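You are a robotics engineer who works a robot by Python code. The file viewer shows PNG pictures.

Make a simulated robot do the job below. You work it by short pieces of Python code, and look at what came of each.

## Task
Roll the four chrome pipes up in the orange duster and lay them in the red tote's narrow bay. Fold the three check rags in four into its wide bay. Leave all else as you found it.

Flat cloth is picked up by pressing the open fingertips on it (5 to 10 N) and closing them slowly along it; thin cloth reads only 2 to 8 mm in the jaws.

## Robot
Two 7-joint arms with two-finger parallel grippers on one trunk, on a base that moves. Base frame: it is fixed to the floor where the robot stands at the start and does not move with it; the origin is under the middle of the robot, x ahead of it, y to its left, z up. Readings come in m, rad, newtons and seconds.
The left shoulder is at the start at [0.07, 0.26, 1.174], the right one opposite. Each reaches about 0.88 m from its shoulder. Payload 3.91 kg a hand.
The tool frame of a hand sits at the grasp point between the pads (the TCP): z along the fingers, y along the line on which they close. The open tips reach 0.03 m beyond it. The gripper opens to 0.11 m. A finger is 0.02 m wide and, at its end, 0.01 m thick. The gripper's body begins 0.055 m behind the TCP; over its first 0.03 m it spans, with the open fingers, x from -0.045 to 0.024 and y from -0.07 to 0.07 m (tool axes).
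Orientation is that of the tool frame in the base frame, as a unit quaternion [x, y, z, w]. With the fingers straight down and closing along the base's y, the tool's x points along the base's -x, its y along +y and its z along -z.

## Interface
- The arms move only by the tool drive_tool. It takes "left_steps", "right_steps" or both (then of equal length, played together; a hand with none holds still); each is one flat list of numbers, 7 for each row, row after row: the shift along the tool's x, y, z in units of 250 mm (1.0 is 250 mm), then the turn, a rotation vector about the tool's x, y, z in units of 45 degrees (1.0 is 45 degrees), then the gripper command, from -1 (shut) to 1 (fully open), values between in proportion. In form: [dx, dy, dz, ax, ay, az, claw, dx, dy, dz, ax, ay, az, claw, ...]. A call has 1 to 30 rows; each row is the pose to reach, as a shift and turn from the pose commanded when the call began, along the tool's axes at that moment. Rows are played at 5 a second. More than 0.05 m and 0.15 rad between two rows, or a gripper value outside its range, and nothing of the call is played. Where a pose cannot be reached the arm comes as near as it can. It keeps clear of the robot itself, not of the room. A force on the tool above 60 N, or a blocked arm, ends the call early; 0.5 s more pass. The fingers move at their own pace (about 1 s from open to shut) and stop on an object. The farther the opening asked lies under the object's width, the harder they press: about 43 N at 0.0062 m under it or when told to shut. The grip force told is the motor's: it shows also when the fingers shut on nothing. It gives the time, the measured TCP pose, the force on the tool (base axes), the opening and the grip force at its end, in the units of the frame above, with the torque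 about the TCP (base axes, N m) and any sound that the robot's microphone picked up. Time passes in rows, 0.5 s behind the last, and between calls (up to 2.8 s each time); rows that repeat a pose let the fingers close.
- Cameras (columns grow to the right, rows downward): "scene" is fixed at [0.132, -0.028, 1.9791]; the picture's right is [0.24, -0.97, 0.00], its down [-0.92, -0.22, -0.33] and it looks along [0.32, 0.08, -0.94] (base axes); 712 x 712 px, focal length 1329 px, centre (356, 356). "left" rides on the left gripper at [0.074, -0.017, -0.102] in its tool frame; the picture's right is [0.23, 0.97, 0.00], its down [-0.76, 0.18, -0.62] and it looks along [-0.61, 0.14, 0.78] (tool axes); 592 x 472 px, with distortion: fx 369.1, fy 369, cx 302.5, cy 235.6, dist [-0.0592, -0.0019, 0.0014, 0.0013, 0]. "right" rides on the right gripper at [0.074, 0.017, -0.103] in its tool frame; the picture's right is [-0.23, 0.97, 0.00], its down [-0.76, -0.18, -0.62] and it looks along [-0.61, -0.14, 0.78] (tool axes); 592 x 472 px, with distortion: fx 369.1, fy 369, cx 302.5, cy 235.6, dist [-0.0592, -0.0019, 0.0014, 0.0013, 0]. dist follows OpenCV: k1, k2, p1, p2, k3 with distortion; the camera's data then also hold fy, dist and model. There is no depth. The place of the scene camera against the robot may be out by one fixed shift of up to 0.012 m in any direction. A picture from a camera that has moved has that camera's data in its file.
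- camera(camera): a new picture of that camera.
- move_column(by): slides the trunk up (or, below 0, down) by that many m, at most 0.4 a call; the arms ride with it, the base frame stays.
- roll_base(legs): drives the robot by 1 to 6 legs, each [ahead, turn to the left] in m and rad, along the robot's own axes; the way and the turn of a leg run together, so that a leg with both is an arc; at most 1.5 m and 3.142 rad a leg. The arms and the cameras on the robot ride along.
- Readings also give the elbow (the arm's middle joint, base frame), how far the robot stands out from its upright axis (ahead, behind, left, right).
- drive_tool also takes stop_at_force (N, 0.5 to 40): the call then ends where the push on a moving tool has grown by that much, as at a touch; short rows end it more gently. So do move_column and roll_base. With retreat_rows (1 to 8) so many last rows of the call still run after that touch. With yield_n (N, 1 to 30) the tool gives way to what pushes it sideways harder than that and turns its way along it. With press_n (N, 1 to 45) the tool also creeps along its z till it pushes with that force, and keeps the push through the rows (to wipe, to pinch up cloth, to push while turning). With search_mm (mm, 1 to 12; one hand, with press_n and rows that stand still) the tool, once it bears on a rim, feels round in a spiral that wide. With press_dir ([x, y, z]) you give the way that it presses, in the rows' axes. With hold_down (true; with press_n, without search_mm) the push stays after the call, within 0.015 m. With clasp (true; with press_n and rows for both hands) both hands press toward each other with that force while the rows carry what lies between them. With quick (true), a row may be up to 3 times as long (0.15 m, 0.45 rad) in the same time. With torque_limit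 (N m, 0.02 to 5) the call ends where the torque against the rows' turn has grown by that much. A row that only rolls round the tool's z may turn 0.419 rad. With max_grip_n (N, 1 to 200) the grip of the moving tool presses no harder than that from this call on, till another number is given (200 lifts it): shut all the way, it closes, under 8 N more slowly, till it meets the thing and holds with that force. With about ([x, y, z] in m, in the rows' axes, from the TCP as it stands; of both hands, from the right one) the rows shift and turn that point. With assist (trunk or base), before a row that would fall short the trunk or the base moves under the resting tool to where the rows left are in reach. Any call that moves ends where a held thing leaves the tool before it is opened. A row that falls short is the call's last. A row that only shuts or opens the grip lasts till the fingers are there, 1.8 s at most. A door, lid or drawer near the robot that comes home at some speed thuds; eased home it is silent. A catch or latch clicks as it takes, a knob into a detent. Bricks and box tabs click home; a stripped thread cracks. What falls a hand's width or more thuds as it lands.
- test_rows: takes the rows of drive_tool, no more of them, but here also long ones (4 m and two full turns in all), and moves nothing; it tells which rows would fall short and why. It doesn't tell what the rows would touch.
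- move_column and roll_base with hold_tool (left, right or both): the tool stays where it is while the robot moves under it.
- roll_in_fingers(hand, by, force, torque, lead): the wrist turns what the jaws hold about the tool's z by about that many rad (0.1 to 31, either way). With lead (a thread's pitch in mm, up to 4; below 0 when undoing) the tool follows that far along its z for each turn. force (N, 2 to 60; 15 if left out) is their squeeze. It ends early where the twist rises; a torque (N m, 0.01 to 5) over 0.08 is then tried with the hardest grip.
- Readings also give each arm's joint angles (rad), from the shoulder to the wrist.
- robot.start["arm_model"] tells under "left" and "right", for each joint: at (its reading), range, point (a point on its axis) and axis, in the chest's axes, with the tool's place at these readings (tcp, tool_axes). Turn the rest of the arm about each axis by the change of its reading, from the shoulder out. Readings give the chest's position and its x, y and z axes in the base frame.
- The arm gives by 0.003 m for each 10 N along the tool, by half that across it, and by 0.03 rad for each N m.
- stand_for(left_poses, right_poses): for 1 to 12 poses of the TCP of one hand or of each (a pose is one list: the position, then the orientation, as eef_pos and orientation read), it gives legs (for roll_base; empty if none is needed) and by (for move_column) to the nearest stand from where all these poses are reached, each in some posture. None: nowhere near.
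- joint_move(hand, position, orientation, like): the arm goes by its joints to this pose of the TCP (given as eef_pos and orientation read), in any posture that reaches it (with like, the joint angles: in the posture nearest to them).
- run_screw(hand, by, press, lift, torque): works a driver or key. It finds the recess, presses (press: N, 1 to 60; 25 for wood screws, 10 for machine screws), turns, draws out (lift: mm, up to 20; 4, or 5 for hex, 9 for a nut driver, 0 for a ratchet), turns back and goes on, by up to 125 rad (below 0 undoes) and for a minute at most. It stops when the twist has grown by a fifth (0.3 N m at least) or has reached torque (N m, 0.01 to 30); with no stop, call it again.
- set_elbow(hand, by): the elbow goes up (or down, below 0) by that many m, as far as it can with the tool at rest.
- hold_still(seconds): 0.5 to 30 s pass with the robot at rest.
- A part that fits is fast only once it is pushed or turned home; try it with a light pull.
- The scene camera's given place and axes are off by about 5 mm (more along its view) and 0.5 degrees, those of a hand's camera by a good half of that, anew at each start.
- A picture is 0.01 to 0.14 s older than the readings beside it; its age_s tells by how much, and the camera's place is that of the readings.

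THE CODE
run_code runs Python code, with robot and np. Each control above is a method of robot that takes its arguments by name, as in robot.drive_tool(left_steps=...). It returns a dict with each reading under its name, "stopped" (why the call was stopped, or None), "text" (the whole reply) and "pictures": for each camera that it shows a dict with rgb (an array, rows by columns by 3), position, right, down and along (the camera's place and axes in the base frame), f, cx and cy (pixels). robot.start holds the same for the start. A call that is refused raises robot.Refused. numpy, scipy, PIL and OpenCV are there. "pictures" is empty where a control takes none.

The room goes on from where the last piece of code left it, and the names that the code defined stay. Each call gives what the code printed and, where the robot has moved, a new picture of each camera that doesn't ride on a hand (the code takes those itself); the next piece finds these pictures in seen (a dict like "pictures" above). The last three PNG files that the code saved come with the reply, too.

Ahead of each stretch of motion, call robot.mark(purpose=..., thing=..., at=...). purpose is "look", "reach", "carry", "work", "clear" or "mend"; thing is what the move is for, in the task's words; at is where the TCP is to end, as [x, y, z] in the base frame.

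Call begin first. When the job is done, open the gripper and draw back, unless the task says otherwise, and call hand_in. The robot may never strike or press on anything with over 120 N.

Request:
begin()

```text
The code runs in /workdir/runs/start0.
t: 0.0
left_eef_pos: [0.5482, 0.3169, 0.9505]
left_orientation: [-0.001, 1.0, 0.0, -0.001]
left_contact_force: [0.0, 0.0, 0.0]
left_wrist_torque: [0.0, 0.0, 0.0]
left_width: 0.11
left_finger_force: 0.0
left_joint angles: [1.969, 0.637, -2.128, 1.693, -1.223, 0.278, 2.588]
left_elbow: [0.371, 0.464, 1.283]
right_eef_pos: [0.3629, -0.135, 0.988]
right_orientation: [0.0, 1.0, 0.0, 0.001]
right_contact_force: [0.0, 0.0, 0.0]
right_wrist_torque: [0.0, 0.0, 0.0]
right_width: 0.11
right_finger_force: 0.0
right_joint angles: [2.269, 0.236, -2.159, 2.391, -0.827, 0.206, -2.683]
right_elbow: [0.368, -0.323, 1.401]
trunk travel left (down, up): [-0.684, 0.256]
robot x, y, heading: [-0.0008, 0.0024, -0.003]
stands out: [0.6, 0.28, 0.55, 0.41]
chest position: [0.0002, 0.0001, 1.174]
chest axes: [[1.0, 0.0, -0.0002], [0.0, 1.0, -0.0001], [0.0002, 0.0001, 1.0]]
at 0 s; pictures: scene
```

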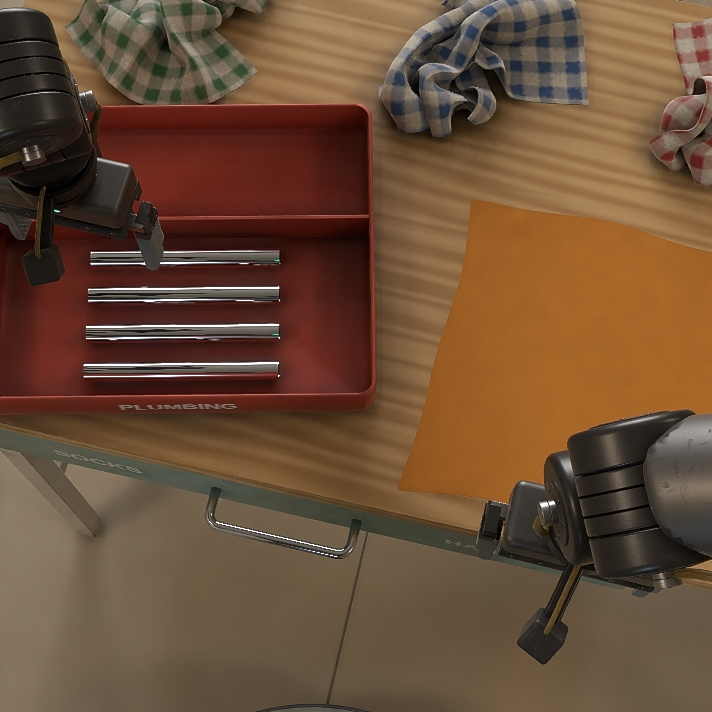

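```python
import numpy as np, cv2
from PIL import Image
print(robot.start.keys())
for c in ['scene','left','right']:
    r=robot.camera(camera=c)
    p=r['pictures'][c]
    print({k:v for k,v in p.items() if k!='rgb'})
    im=Image.fromarray(p['rgb']); im=im.resize((im.width*2,im.height*2),Image.LANCZOS); im.save(f'{c}0.png')
    globals()['P0_'+c]=p
print(robot.start['arm_model'])
print(r.keys())
```

```text
dict_keys(['stopped', 'text', 't', 'left_eef_pos', 'left_orientation', 'left_contact_force', 'left_wrist_torque', 'left_width', 'left_finger_force', 'left_joint angles', 'left_elbow', 'right_eef_pos', 'right_orientation', 'right_contact_force', 'right_wrist_torque', 'right_width', 'right_finger_force', 'right_joint angles', 'right_elbow', 'trunk travel left (down, up)', 'robot x, y, heading', 'stands out', 'chest position', 'chest axes', 'pictures', 'arm_model'])
{'position': array([ 0.132 , -0.028 ,  1.9791]), 'right': array([ 0.2385, -0.9711,  0.    ]), 'down': array([-0.9156, -0.2249, -0.3333]), 'along': array([ 0.3237,  0.0795, -0.9428]), 'f': 1328.6, 'cx': 356.0, 'cy': 356.0, 'age_s': 0.025}
{'position': array([0.4748, 0.3008, 1.0529]), 'right': array([-2.298e-01,  9.732e-01,  7.000e-04]), 'down': array([0.7626, 0.1796, 0.6215]), 'along': array([ 0.6047,  0.1433, -0.7834]), 'f': 369.1, 'cx': 302.5, 'cy': 235.6, 'fy': 369.0, 'dist': array([-0.0592, -0.0019,  0.0014,  0.0013,  0.    ]), 'model': 'radial', 'age_s': 0.019}
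{'position': array([ 0.2893, -0.1173,  1.09  ]), 'right': array([0.2267, 0.974 , 0.0011]), 'down': array([ 0.7618, -0.1779,  0.6229]), 'along': array([ 0.6069, -0.1403, -0.7824]), 'f': 369.1, 'cx': 302.5, 'cy': 235.6, 'fy': 369.0, 'dist': array([-0.0592, -0.0019,  0.0014,  0.0013,  0.    ]), 'model': 'radial', 'age_s': 0.038}
{'left': {'at': [1.96856, 0.6367, -2.12791, 1.69245, -1.2233, 0.27821, 2.58745], 'range': [[-1.15192, 2.96706], [-0.40143, 2.56563], [-2.56563, 2.56563], [0.03491, 2.51327], [-1.46608, 1.46608], [-2.00713, 2.00713], [-3.00197, 3.00197]], 'point': [[0.0698, 0.1877, 0.0001], [0.0698, 0.26, 0.0001], [0.1539, 0.3275, 0.0355], [0.3711, 0.4638, 0.109], [0.5299, 0.3056, 0.0415], [0.5479, 0.3168, -0.0331], [0.5479, 0.3168, -0.0881]], 'axis': [[0.0, -1.0, -0.0001], [-0.3875, -0.0001, 0.9219], [-0.7413, -0.5945, -0.3117], [0.0392, 0.4252, -0.9042], [-0.8171, -0.5073, -0.2739], [-0.5275, 0.8496, 0.0002], [0.0006, 0.0002, 1.0]], 'slides': [False, False, False, False, False, False, False], 'tcp': [0.5478, 0.3168, -0.2231], 'tool_axes': [[-1.0, -0.0015, 0.0006], [-0.0015, 1.0, -0.0002], [-0.0006, -0.0002, -1.0]]}, 'right': {'at': [2.26893, 0.23527, -2.15897, 2.39197, -0.82746, 0.20612, -2.68257], 'range': [[-1.15192, 2.96706], [-0.40143, 2.56563], [-2.56563, 2.56563], [0.03491, 2.51327], [-1.46608, 1.46608], [-2.00713, 2.00713], [-3.00197, 3.00197]], 'point': [[0.0698, -0.1879, 0.0001], [0.0698, -0.2603, 0.0001], [0.1543, -0.2867, 0.071], [0.3673, -0.3234, 0.2273], [0.3479, -0.1424, 0.0801], [0.3622, -0.1353, 0.0042], [0.3623, -0.1353, -0.0508]], 'axis': [[0.0, -1.0, -0.0001], [0.6429, 0.0001, -0.7659], [0.7448, -0.2331, 0.6252], [-0.4358, 0.5395, 0.7204], [0.8773, 0.4333, 0.2063], [-0.4429, 0.8966, 0.0001], [0.0015, 0.0009, -1.0]], 'slides': [False, False, False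, False, False, False, False], 'tcp': [0.3625, -0.1351, -0.1858], 'tool_axes': [[-1.0, 0.0001, -0.0015], [0.0001, 1.0, 0.0009], [0.0015, 0.0009, -1.0]]}}
dict_keys(['stopped', 'text', 'taken', 'pictures'])
at 0 s; pictures: scene0.png, left0.png, right0.png
```

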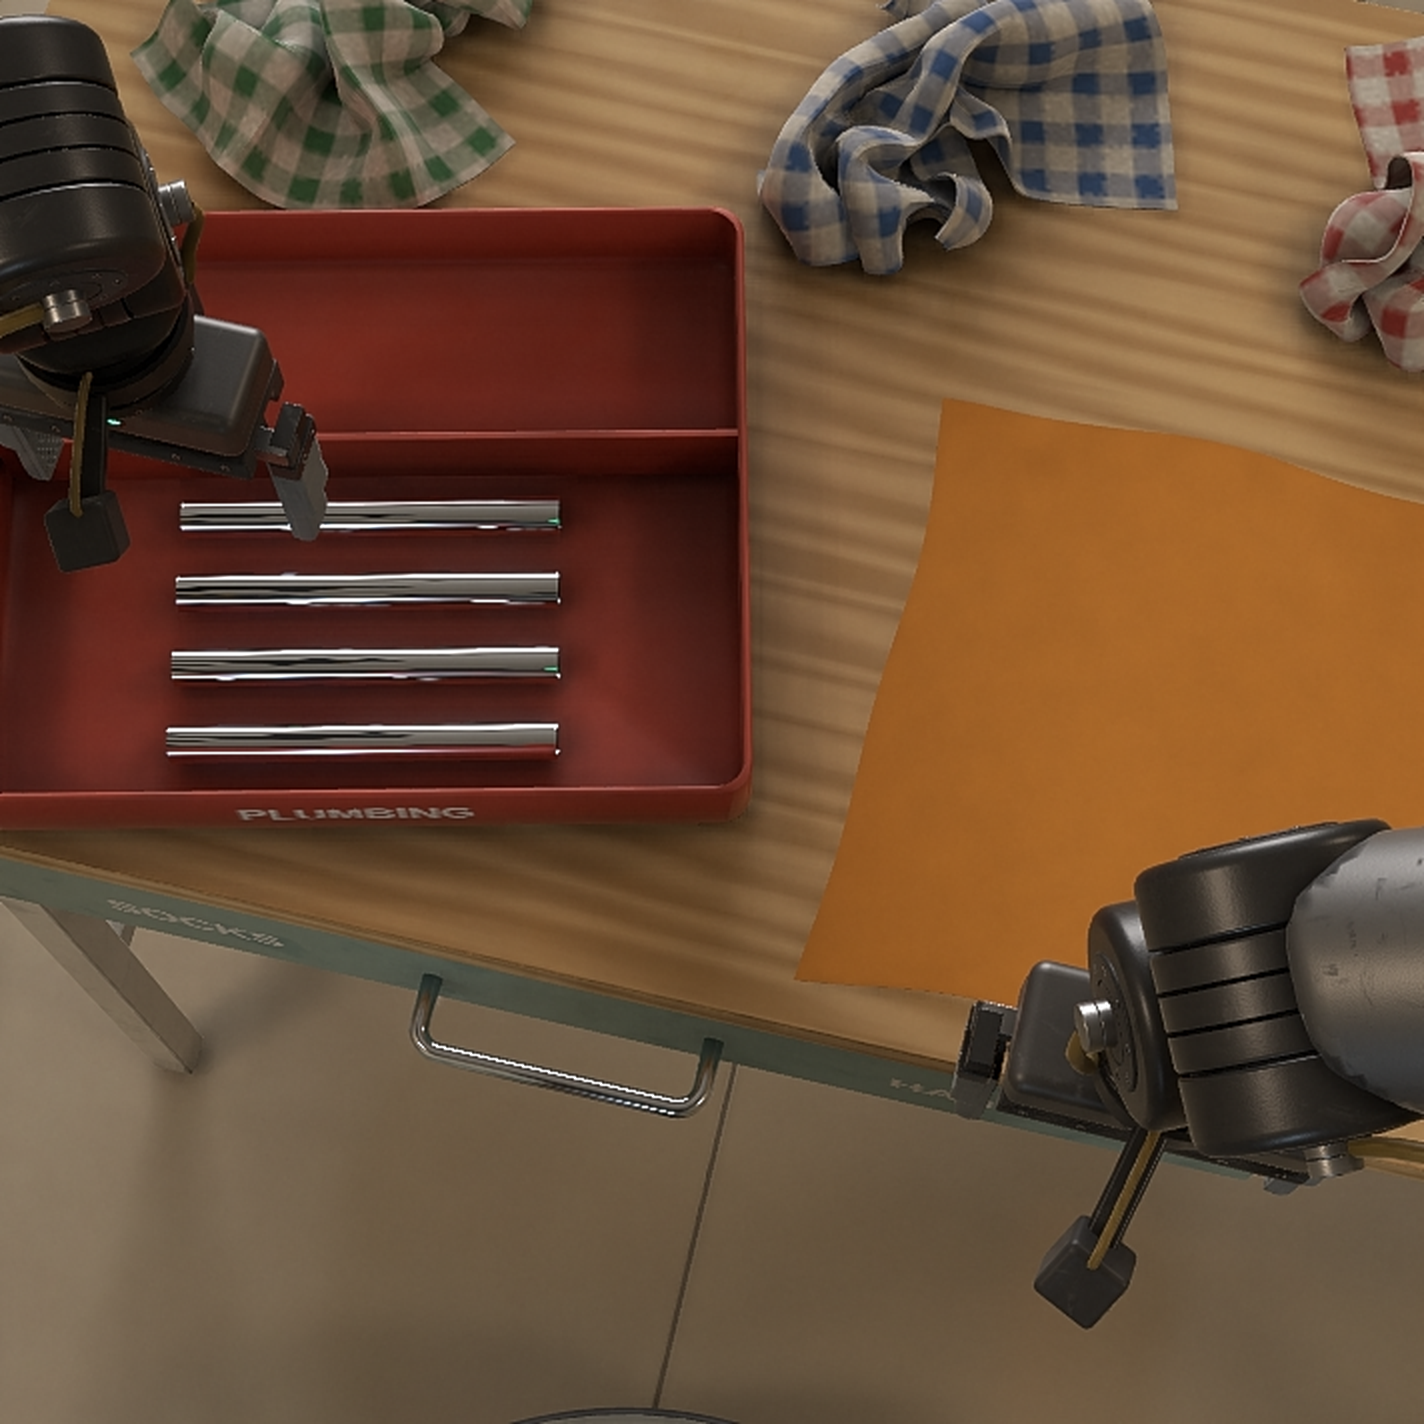

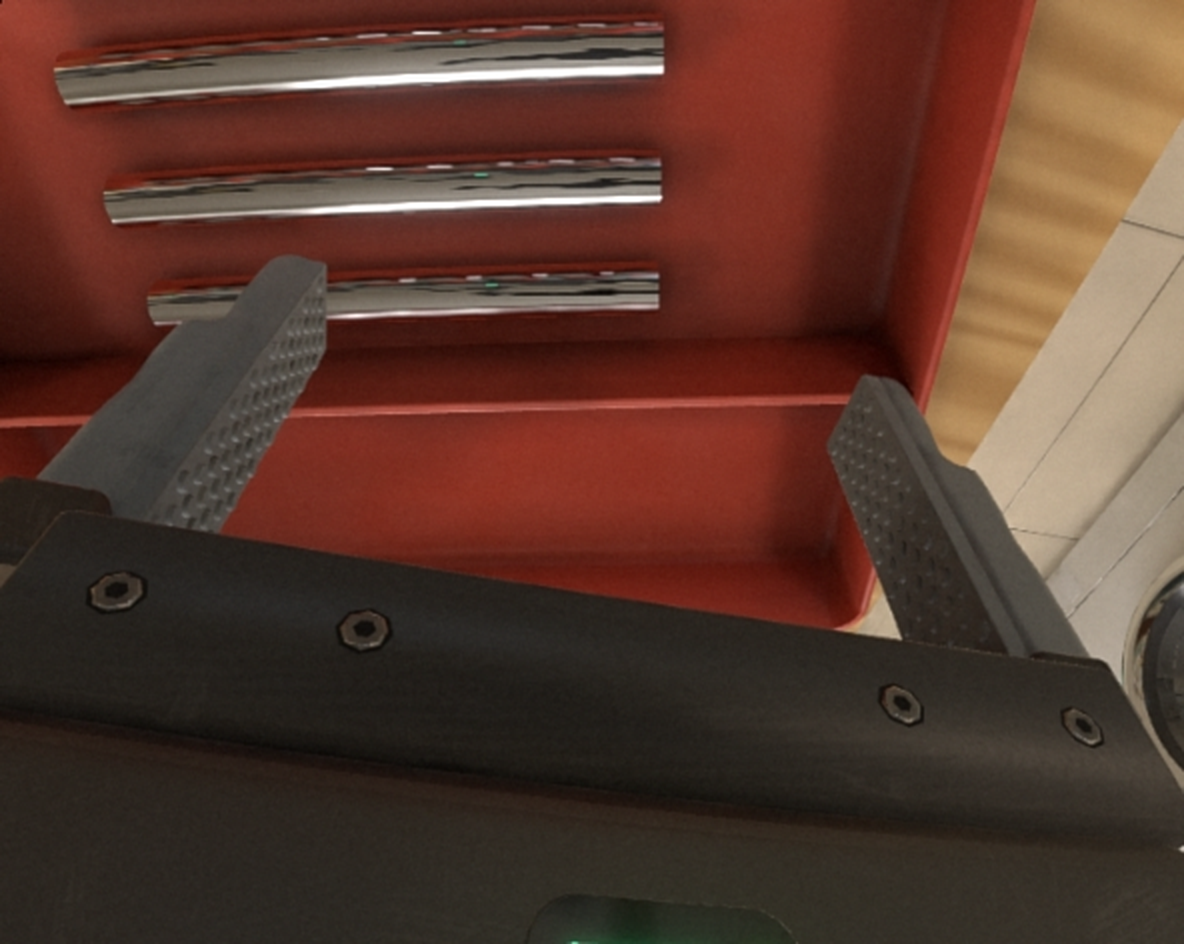

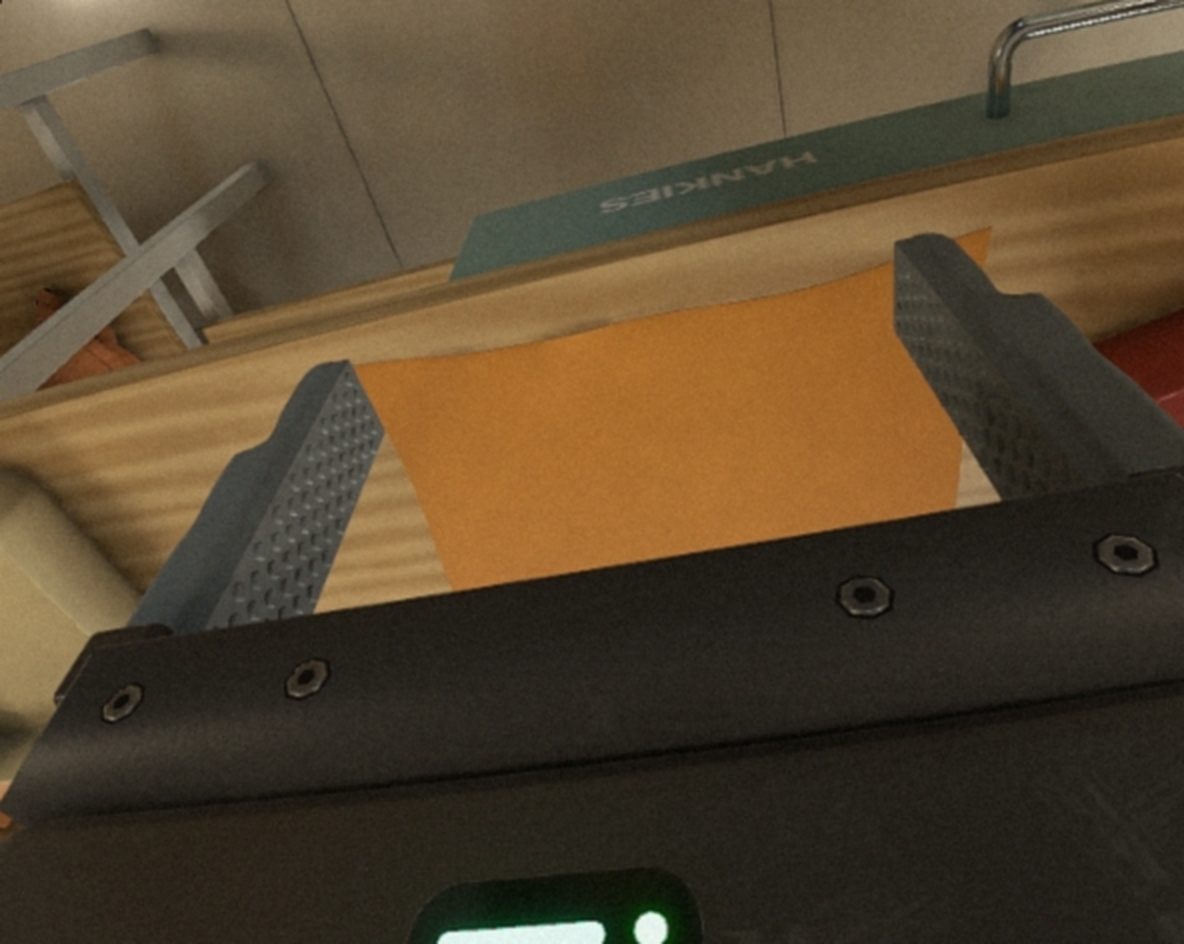

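```python
from scipy.spatial.transform import Rotation as Rot, Slerp
def ray(p,u,v):
    if 'dist' in p:
        K=np.array([[p['f'],0,p['cx']],[0,p['fy'],p['cy']],[0,0,1]])
        x,y=cv2.undistortPoints(np.array([[[u,v]]],float),K,np.array(p['dist']))[0,0]
    else:
        x=(u-p['cx'])/p['f']; y=(v-p['cy'])/p['f']
    d=np.array(p['along'])+x*np.array(p['right'])+y*np.array(p['down'])
    return np.array(p['position']),d/np.linalg.norm(d)
def onz(p,u,v,z):
    o,d=ray(p,u,v); return o+d*(z-o[2])/d[2]
def proj(p,X):
    X=np.atleast_2d(X)-np.array(p['position'])
    z=X@np.array(p['along']); x=X@np.array(p['right'])/z; y=X@np.array(p['down'])/z
    if 'dist' in p:
        k1,k2,p1,p2,k3=p['dist']; r2=x*x+y*y; f=1+k1*r2+k2*r2*r2
        x,y=x*f+2*p1*x*y+p2*(r2+2*x*x), y*f+p1*(r2+2*y*y)+2*p2*x*y
    return np.stack([p['cx']+p['f']*x,p['cy']+p.get('fy',p['f'])*y],1)
def tri(*obs):
    A=np.zeros((3,3));b=np.zeros(3);R=[]
    for p,u,v in obs:
        o,d=ray(p,u,v);M=np.eye(3)-np.outer(d,d);A+=M;b+=M@o;R.append((o,M))
    X=np.linalg.solve(A,b)
    return X.round(4),[round(float(np.linalg.norm(M@(X-o))),4) for o,M in R]
np.set_printoptions(precision=4,suppress=True)
S=P0_scene;L=P0_left;R_=P0_right
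print('duster NL',tri((S,398,489.5),(R_,495,114)))
print('pipe1 R',tri((S,280,257.5),(L,74.5,153)),' L',tri((S,90.5,258),(L,329.5,144)))
print('pipe2 R',tri((S,279.5,294),(L,53.5,102)),' L',tri((S,88,295),(L,330.5,90)))
print('pipe3 R',tri((S,279.5,331),(L,30,42)),' L',tri((S,86,332),(L,332,25)))
print('handle',tri((S,355.5,521),(R_,499,57)))
```

```text
duster NL (array([0.4168, 0.0028, 0.8195]), [0.0007, 0.0007])
pipe1 R (array([0.6176, 0.1664, 0.8128]), [0.0053, 0.0053])  L (array([0.5735, 0.3432, 0.8101]), [0.0041, 0.0041])
pipe2 R (array([0.5821, 0.1567, 0.8113]), [0.0055, 0.0055])  L (array([0.5469, 0.341 , 0.7777]), [0.0035, 0.0035])
pipe3 R (array([0.5464, 0.1465, 0.8093]), [0.0054, 0.0054])  L (array([0.5068, 0.3301, 0.7805]), [0.002, 0.002])
handle (array([0.3978, 0.0367, 0.7433]), [0.0023, 0.0023])
at 0 s; pictures: none, as the robot has not moved
```

```python
def topdown(p,z,x0=0.3,x1=1.1,y0=-0.55,y1=0.55,res=0.0008,grid=0.05,name=None,marks=()):
    xs=np.arange(x1,x0,-res); ys=np.arange(y1,y0,-res)
    X,Y=np.meshgrid(xs,ys,indexing='ij')
    P=np.stack([X.ravel(),Y.ravel(),np.full(X.size,z)],1)
    uv=proj(p,P)
    D=(P-np.array(p['position'])); dz=D@np.array(p['along']); bad=(dz<0.01)|(np.linalg.norm(D,axis=1)>2.2*dz)
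    uv[bad]=-100
    uv=uv.reshape(X.shape+(2,)).astype(np.float32)
    im=cv2.remap(np.ascontiguousarray(p['rgb']),uv[...,0],uv[...,1],cv2.INTER_CUBIC)
    ov=im.copy()
    if grid:
        for x in np.arange(np.ceil(x0/grid)*grid,x1,grid):
            r=int(round((x1-x)/res)); cv2.line(ov,(0,r),(im.shape[1],r),(255,255,255),1)
        for y in np.arange(np.ceil(y0/grid)*grid,y1,grid):
            c=int(round((y1-y)/res)); cv2.line(ov,(c,0),(c,im.shape[0]),(255,255,255),1)
        im=cv2.addWeighted(im,0.75,ov,0.25,0)
        for x in np.arange(np.ceil(x0/grid)*grid,x1,grid):
            r=int(round((x1-x)/res)); cv2.putText(im,f'{x:.2f}',(2,r-2),0,0.45,(255,255,0),1)
        for y in np.arange(np.ceil(y0/grid)*grid,y1,grid):
            c=int(round((y1-y)/res)); cv2.putText(im,f'{y:.2f}',(c-18,12),0,0.45,(255,255,0),1)
    for m in marks:
        cv2.circle(im,(int(round((y1-m[1])/res)),int(round((x1-m[0])/res))),4,(0,255,255),1)
    if name: Image.fromarray(im).save(name)
    return im
topdown(S,0.81,name='td.png')
topdown(R_,0.81,x0=0.25,x1=0.9,y0=-0.8,y1=0.2,name='tdr.png')
topdown(L,0.81,x0=0.35,x1=1.0,y0=0.0,y1=0.8,name='tdl.png')
```

```text
at 0 s; pictures: td.png, tdr.png, tdl.png
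```

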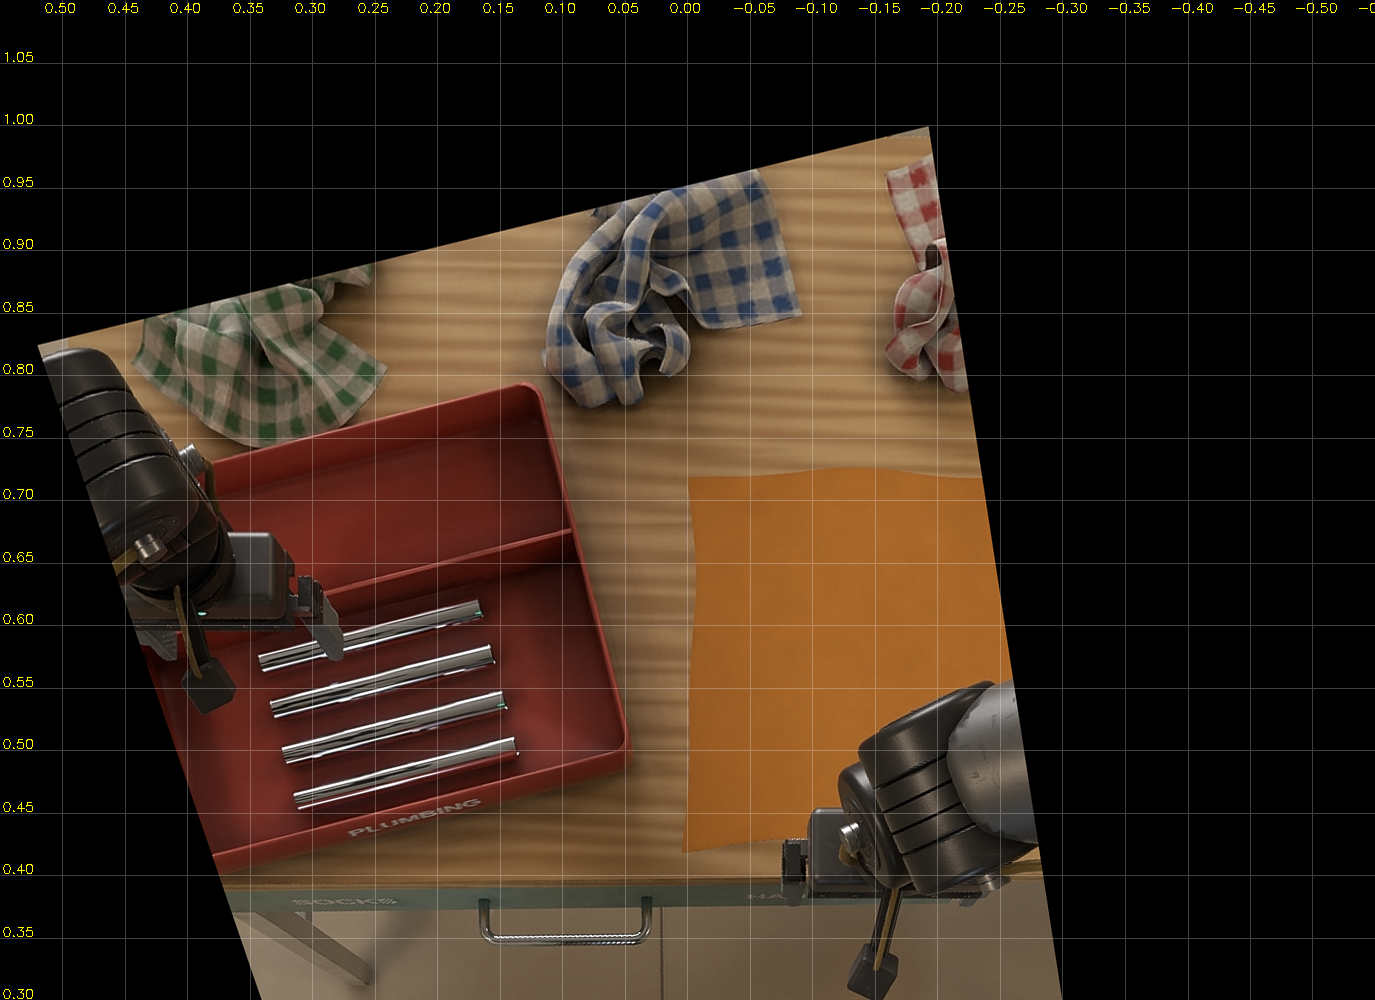

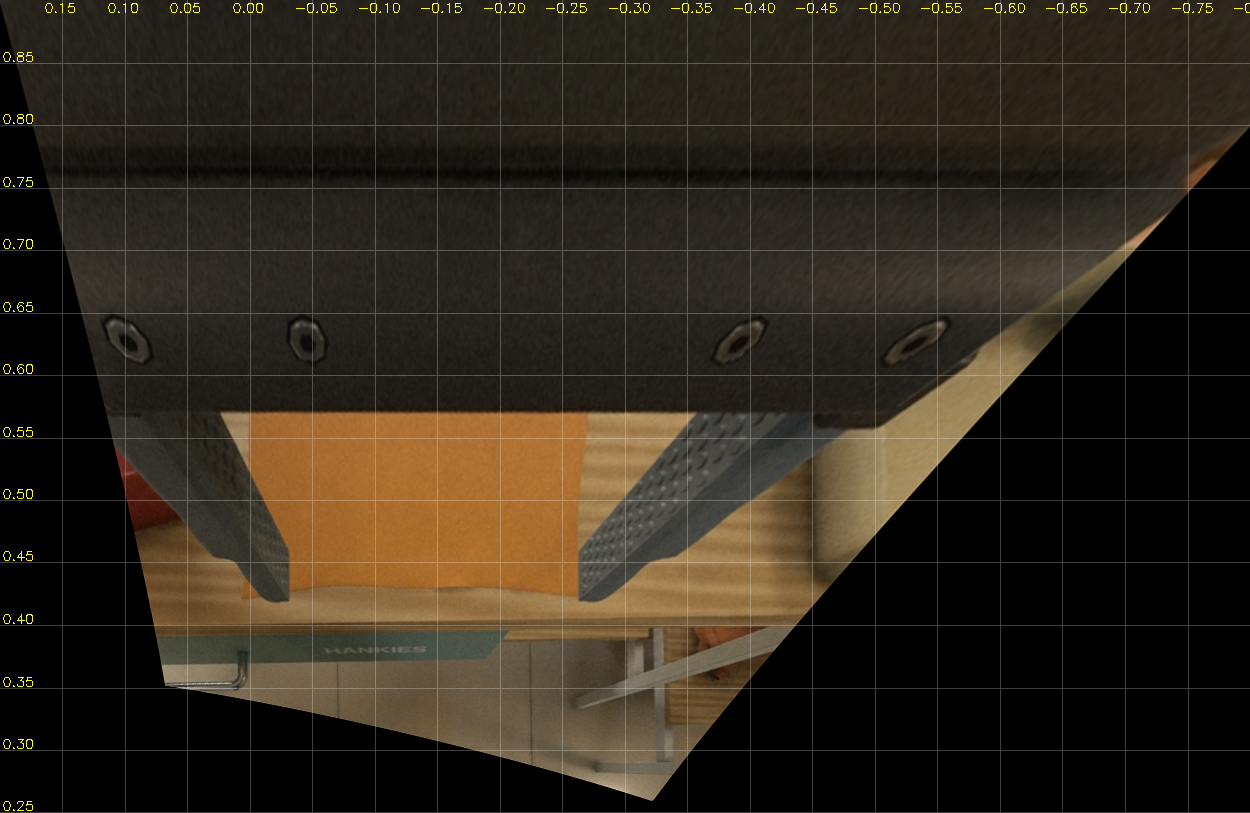

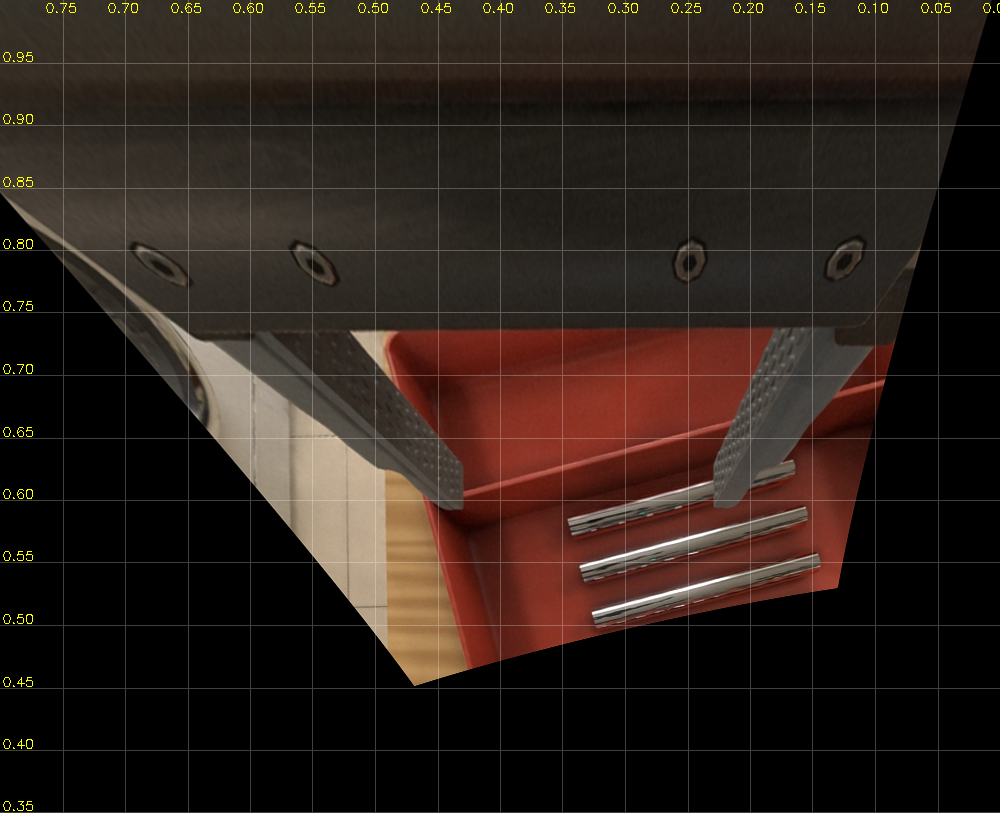

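```python
import os
print(os.cpu_count())
print([m for m in dir(robot) if not m.startswith('_')])
for z in (0,0.2,0.3,0.4): print(z,onz(S,330,704,z))
for x in (0.6,0.7,0.75,0.8,0.85,0.9,0.95,1.0,1.1):
    try:
        r=robot.stand_for(left_poses=[[x,0.2,0.84,0,1,0,0]],right_poses=[[x,-0.2,0.84,0,1,0,0]])
        print(x,r['text'] if isinstance(r,dict) else r)
    except Exception as e: print(x,e)
print(r)
```

```text
2
['Refused', 'start']
0 [0.2842 0.0481 0.    ]
0.2 [0.2688 0.0404 0.2   ]
0.3 [0.2611 0.0365 0.3   ]
0.4 [0.2534 0.0327 0.4   ]
0.6 legs: []
by: 0.0
0.7 legs: [[0.15, 0.0]]
by: 0.0
0.75 legs: [[0.15, 0.0]]
by: 0.0
0.8 legs: [[0.225, 0.0]]
by: 0.0
0.85 legs: [[0.3, 0.0]]
by: 0.0
0.9 legs: [[0.3, 0.0]]
by: 0.0
0.95 legs: [[0.375, 0.0]]
by: 0.0
1.0 legs: [[0.0, -0.321], [0.4743, 0.0], [0.0, 0.321]]
by: 0.0
1.1 legs: [[0.0, -0.321], [0.4743, 0.0], [0.0, 0.321]]
by: -0.1
{'stopped': None, 'text': 'legs: [[0.0, -0.321], [0.4743, 0.0], [0.0, 0.321]]\nby: -0.1', 'legs': [[0.0, -0.321], [0.4743, 0.0], [0.0, 0.321]], 'by': -0.1, 'pictures': {}}
at 0 s; pictures: scene
```

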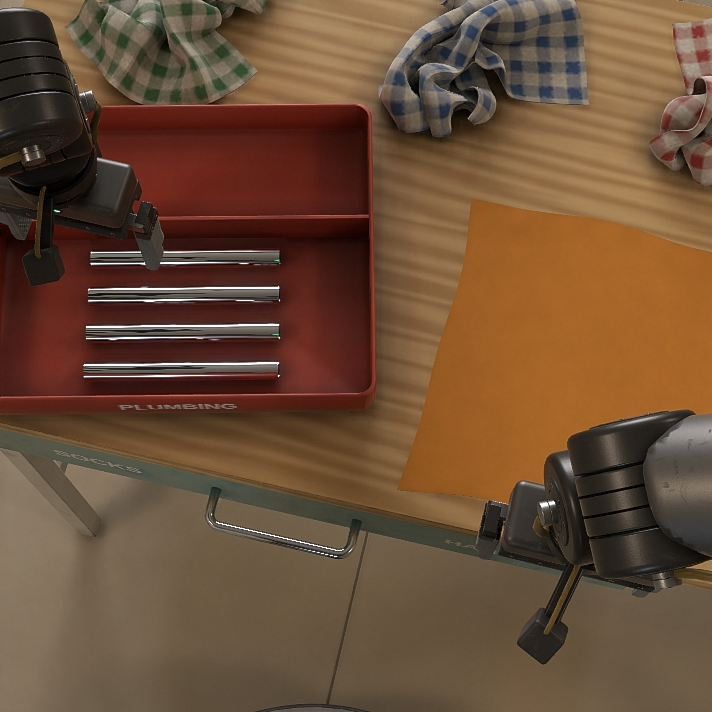

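```python
st=robot.start
def toolR(s,h): return Rot.from_quat(s[h+'_orientation']).as_matrix()
def intool(p,s,h):
    R=toolR(s,h);t=np.array(s[h+'_eef_pos']);q=dict(p)
    q['position']=R.T@(np.array(p['position'])-t)
    for k in('right','down','along'): q[k]=R.T@np.array(p[k])
    return q
Lt=intool(L,st,'left');Rt=intool(R_,st,'right')
def onx(p,u,v,x):
    o,d=ray(p,u,v);return o+d*(x-o[0])/d[0]
for u,v in [(325,262),(300,256),(275,260),(225,320),(185,322),(160,345),(40,478),(140,520),(105,495),(0,480)]:
    print('L',(u,v),onx(Lt,u/2,v/2,0.01))
for u,v in [(865,376),(895,380),(940,460),(975,470),(1085,655),(1020,655)]:
    print('L',(u,v),onx(Lt,u/2,v/2,0.01))
def crop(p,u0,v0,u1,v1,s=4,name=None,gamma=1.0,ticks=20):
    a=p['rgb'][v0:v1,u0:u1]
    if gamma!=1: a=(255*(a/255.)**gamma).astype(np.uint8)
    im=cv2.resize(a,None,fx=s,fy=s,interpolation=cv2.INTER_CUBIC)
    if ticks:
        for u in range(int(np.ceil(u0/ticks))*ticks,u1,ticks):
            c=int((u-u0+0.5)*s);cv2.line(im,(c,0),(c,8),(255,255,0),1);cv2.putText(im,str(u),(c-12,20),0,0.4,(255,255,0),1)
        for v in range(int(np.ceil(v0/ticks))*ticks,v1,ticks):
            c=int((v-v0+0.5)*s);cv2.line(im,(0,c),(8,c),(255,255,0),1);cv2.putText(im,str(v),(10,c+4),0,0.4,(255,255,0),1)
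    if name: Image.fromarray(im).save(name)
    return im
crop(S,0,80,400,440,s=3.5,name='a.png',gamma=0.7)
crop(S,360,0,712,200,s=4,name='b.png',gamma=0.8)
crop(S,0,0,352,200,s=4,name='c.png',gamma=0.8)
```

```text
L (325, 262) [ 0.01   -0.0541  0.0267]
L (300, 256) [ 0.01   -0.0588  0.0271]
L (275, 260) [ 0.01   -0.0622  0.0235]
L (225, 320) [ 0.01   -0.0617  0.0003]
L (185, 322) [ 0.01   -0.0667 -0.0024]
L (160, 345) [ 0.01   -0.0671 -0.0097]
L (40, 478) [ 0.01   -0.0667 -0.0401]
L (140, 520) [ 0.01   -0.0536 -0.0438]
L (105, 495) [ 0.01   -0.0589 -0.0409]
L (0, 480) [ 0.01   -0.0704 -0.0415]
L (865, 376) [0.01   0.0533 0.0265]
L (895, 380) [0.01   0.0605 0.0277]
L (940, 460) [0.01   0.0601 0.0006]
L (975, 470) [ 0.01    0.0668 -0.0004]
L (1085, 655) [ 0.01    0.0663 -0.0412]
L (1020, 655) [ 0.01    0.055  -0.0429]
at 0 s; pictures: a.png, b.png, c.png
```

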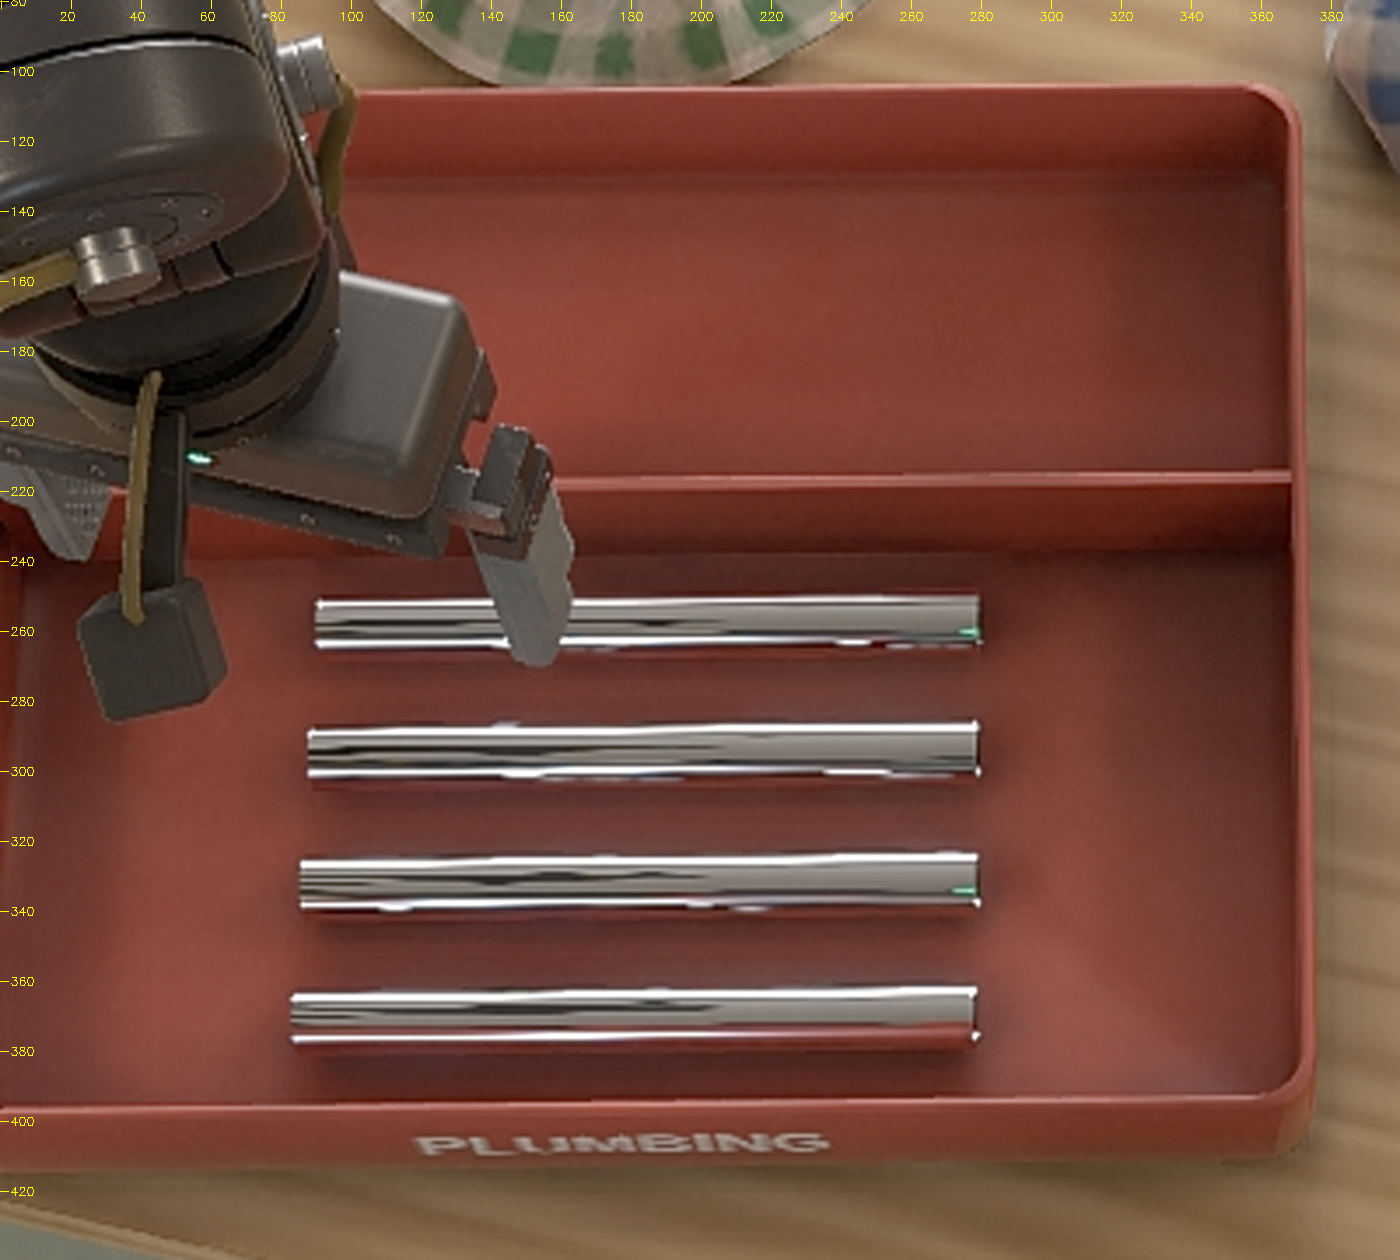

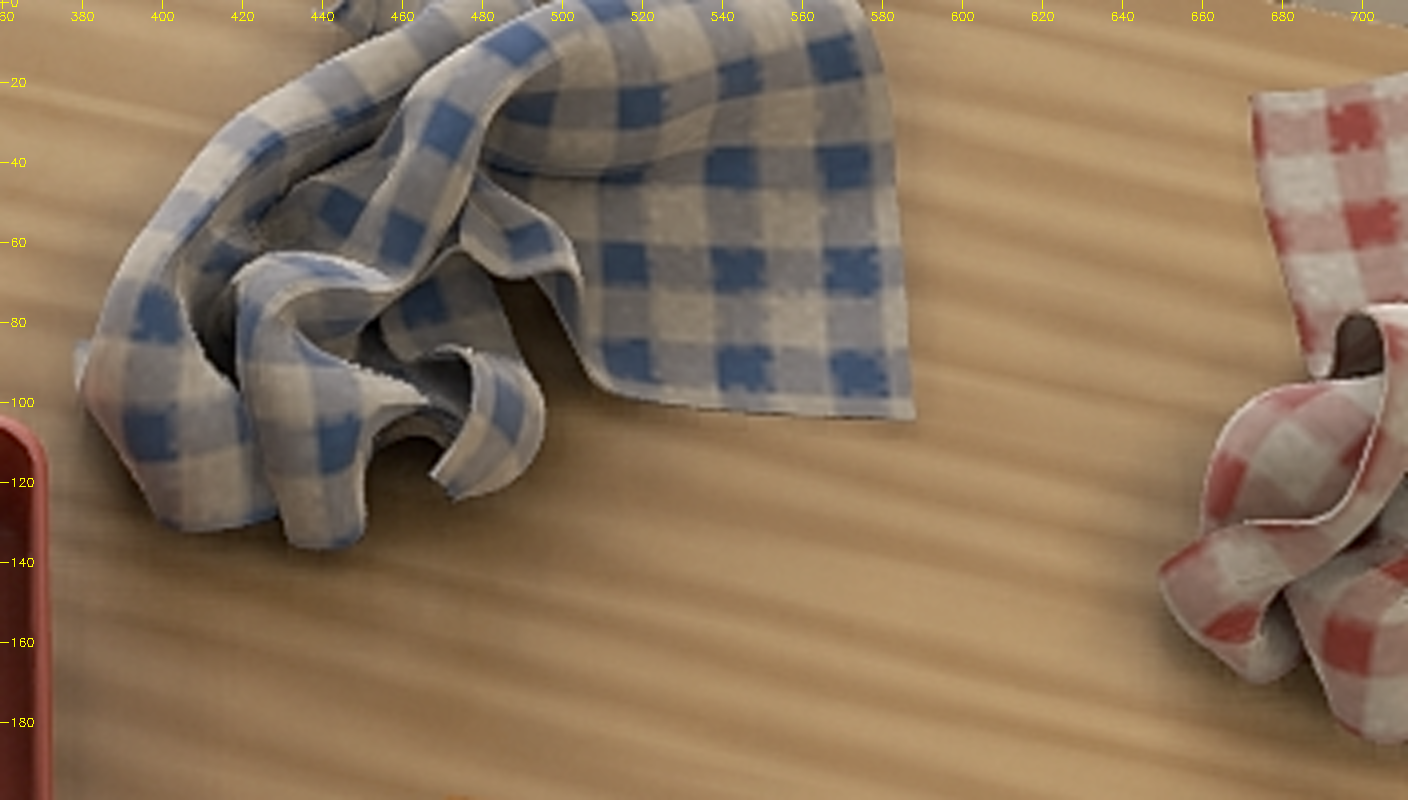

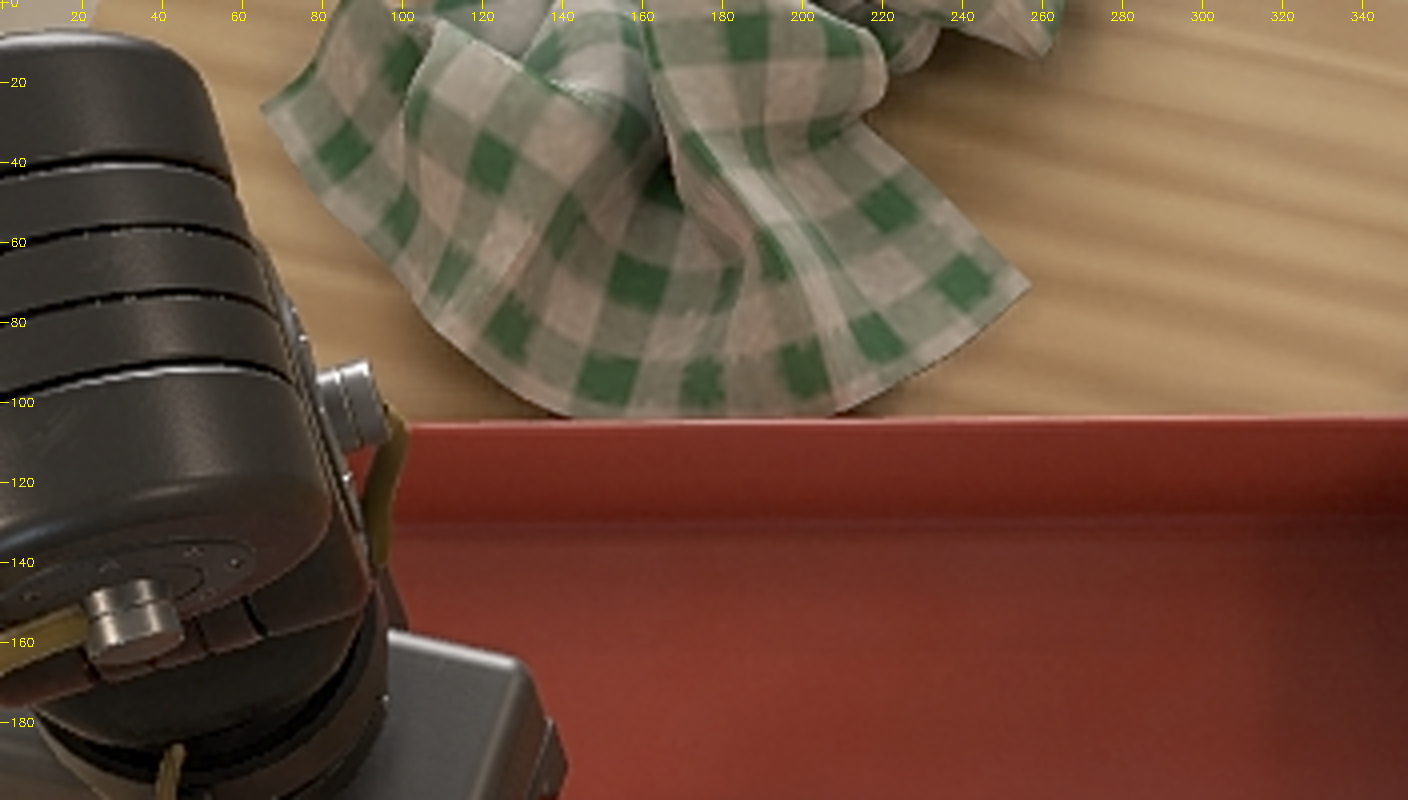

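```python
U=np.array([0.9711,0.2385,0]);V=np.array([-0.2385,0.9711,0])
def uv_(X): return np.array([X@U,X@V,X[2]])
zf=0.805
for nm,vt,vb in [('far',105,130),('div',217.5,238),('near',396,413)]:
    b=onz(S,200,vb,zf)
    o,d=ray(S,200,vt); t=((b-o)@U)/(d@U); T=o+t*d
    print(nm,uv_(b),uv_(T))
for (a,b) in [((280,258),(90,259)),((279,294.5),(88,296)),((279,332),(86,333)),((278.5,370),(83,371.5))]:
    A=onz(S,*a,zf+0.008);B=onz(S,*b,zf+0.008);print(A,B,uv_((A+B)/2),np.linalg.norm(A-B),np.degrees(np.arctan2(A[0]-B[0],B[1]-A[1])))
print('dia',np.linalg.norm(onz(S,200,323.5,.813)-onz(S,200,341,.813))*0.94)
for q in [(371,110),(374,385),(369,216),(0,216),(0,396)]: print(q,uv_(onz(S,*q,0.855)))
print('left cam')
for q in [(82,205),(425,201)]: print('divtop',uv_(onz(L,*q,0.855)),uv_(onz(L,*q,0.845)))
for q in [(200,173),(440,168)]: print('divbot',uv_(onz(L,*q,zf)))
for q in [(513,5),(462,205)]: print('left wall top',uv_(onz(L,*q,0.855)))
for q in [(74.5,153),(329.5,144),(53.5,102),(330.5,90),(30,42),(332,25)]: print(uv_(onz(L,*q,zf+0.008)))
print('finger in scene', proj(S,[[0.5482-0.01,0.3169-0.06,0.9505-0.03],[0.5482+0.01,0.3169-0.06,0.9505-0.03],[0.5482-0.01,0.3169+0.055,0.9505-0.03],[0.5482+0.01,0.3169+0.055,0.9505-0.03]]))
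print('rag period',np.linalg.norm(onz(S,516,92,.805)-onz(S,574,93,.805))/2,np.linalg.norm(onz(S,574,93,.805)-onz(S,568,14,.805))/3)
```

```text
far [0.7756 0.0969 0.805 ] [0.7756 0.0915 0.8537]
div [0.6577 0.0923 0.805 ] [0.6577 0.0872 0.851 ]
near [0.4808 0.0854 0.805 ] [0.4808 0.0797 0.8565]
[0.6115 0.1646 0.813 ] [0.5672 0.3406 0.813 ] [0.6326 0.1047 0.813 ] 0.1815405820767946 14.127063325128447
[0.5749 0.1558 0.813 ] [0.5304 0.3309 0.813 ] [0.5947 0.1045 0.813 ] 0.1806638907568852 14.28389303336138
[0.5383 0.1461 0.813 ] [0.4942 0.3214 0.813 ] [0.5571 0.1038 0.813 ] 0.18075385500921207 14.115549434885606
[0.5018 0.1368 0.813 ] [0.4572 0.3125 0.813 ] [0.5192 0.1038 0.813 ] 0.18122121469174604 14.263231532000065
dia 0.016462757665535226
(371, 110) [ 0.7695 -0.0731  0.855 ]
(374, 385) [ 0.4915 -0.0747  0.855 ]
(369, 216) [ 0.6573 -0.0708  0.855 ]
(0, 216) [0.6573 0.2731 0.855 ]
(0, 396) [0.4812 0.2574 0.855 ]
left cam
divtop [0.6626 0.0329 0.855 ] [0.6691 0.0255 0.845 ]
divtop [0.6622 0.2563 0.855 ] [0.6687 0.2602 0.845 ]
divbot [0.6679 0.0998 0.805 ]
divbot [0.6652 0.2816 0.805 ]
left wall top [0.5513 0.2782 0.855 ]
left wall top [0.6653 0.2812 0.855 ]
[0.6452 0.0132 0.813 ]
[0.6419 0.1968 0.813 ]
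[0.6078 0.0125 0.813 ]
[0.6048 0.1962 0.813 ]
[0.5701 0.0119 0.813 ]
[0.5672 0.1957 0.813 ]
finger in scene [[148.6843 260.1078]
 [155.3123 239.6458]
 [ 22.5545 231.2739]
 [ 29.8298 211.1319]]
rag period 0.02920926733914781 0.030970325676804994
at 0 s; pictures: none, as the robot has not moved
```

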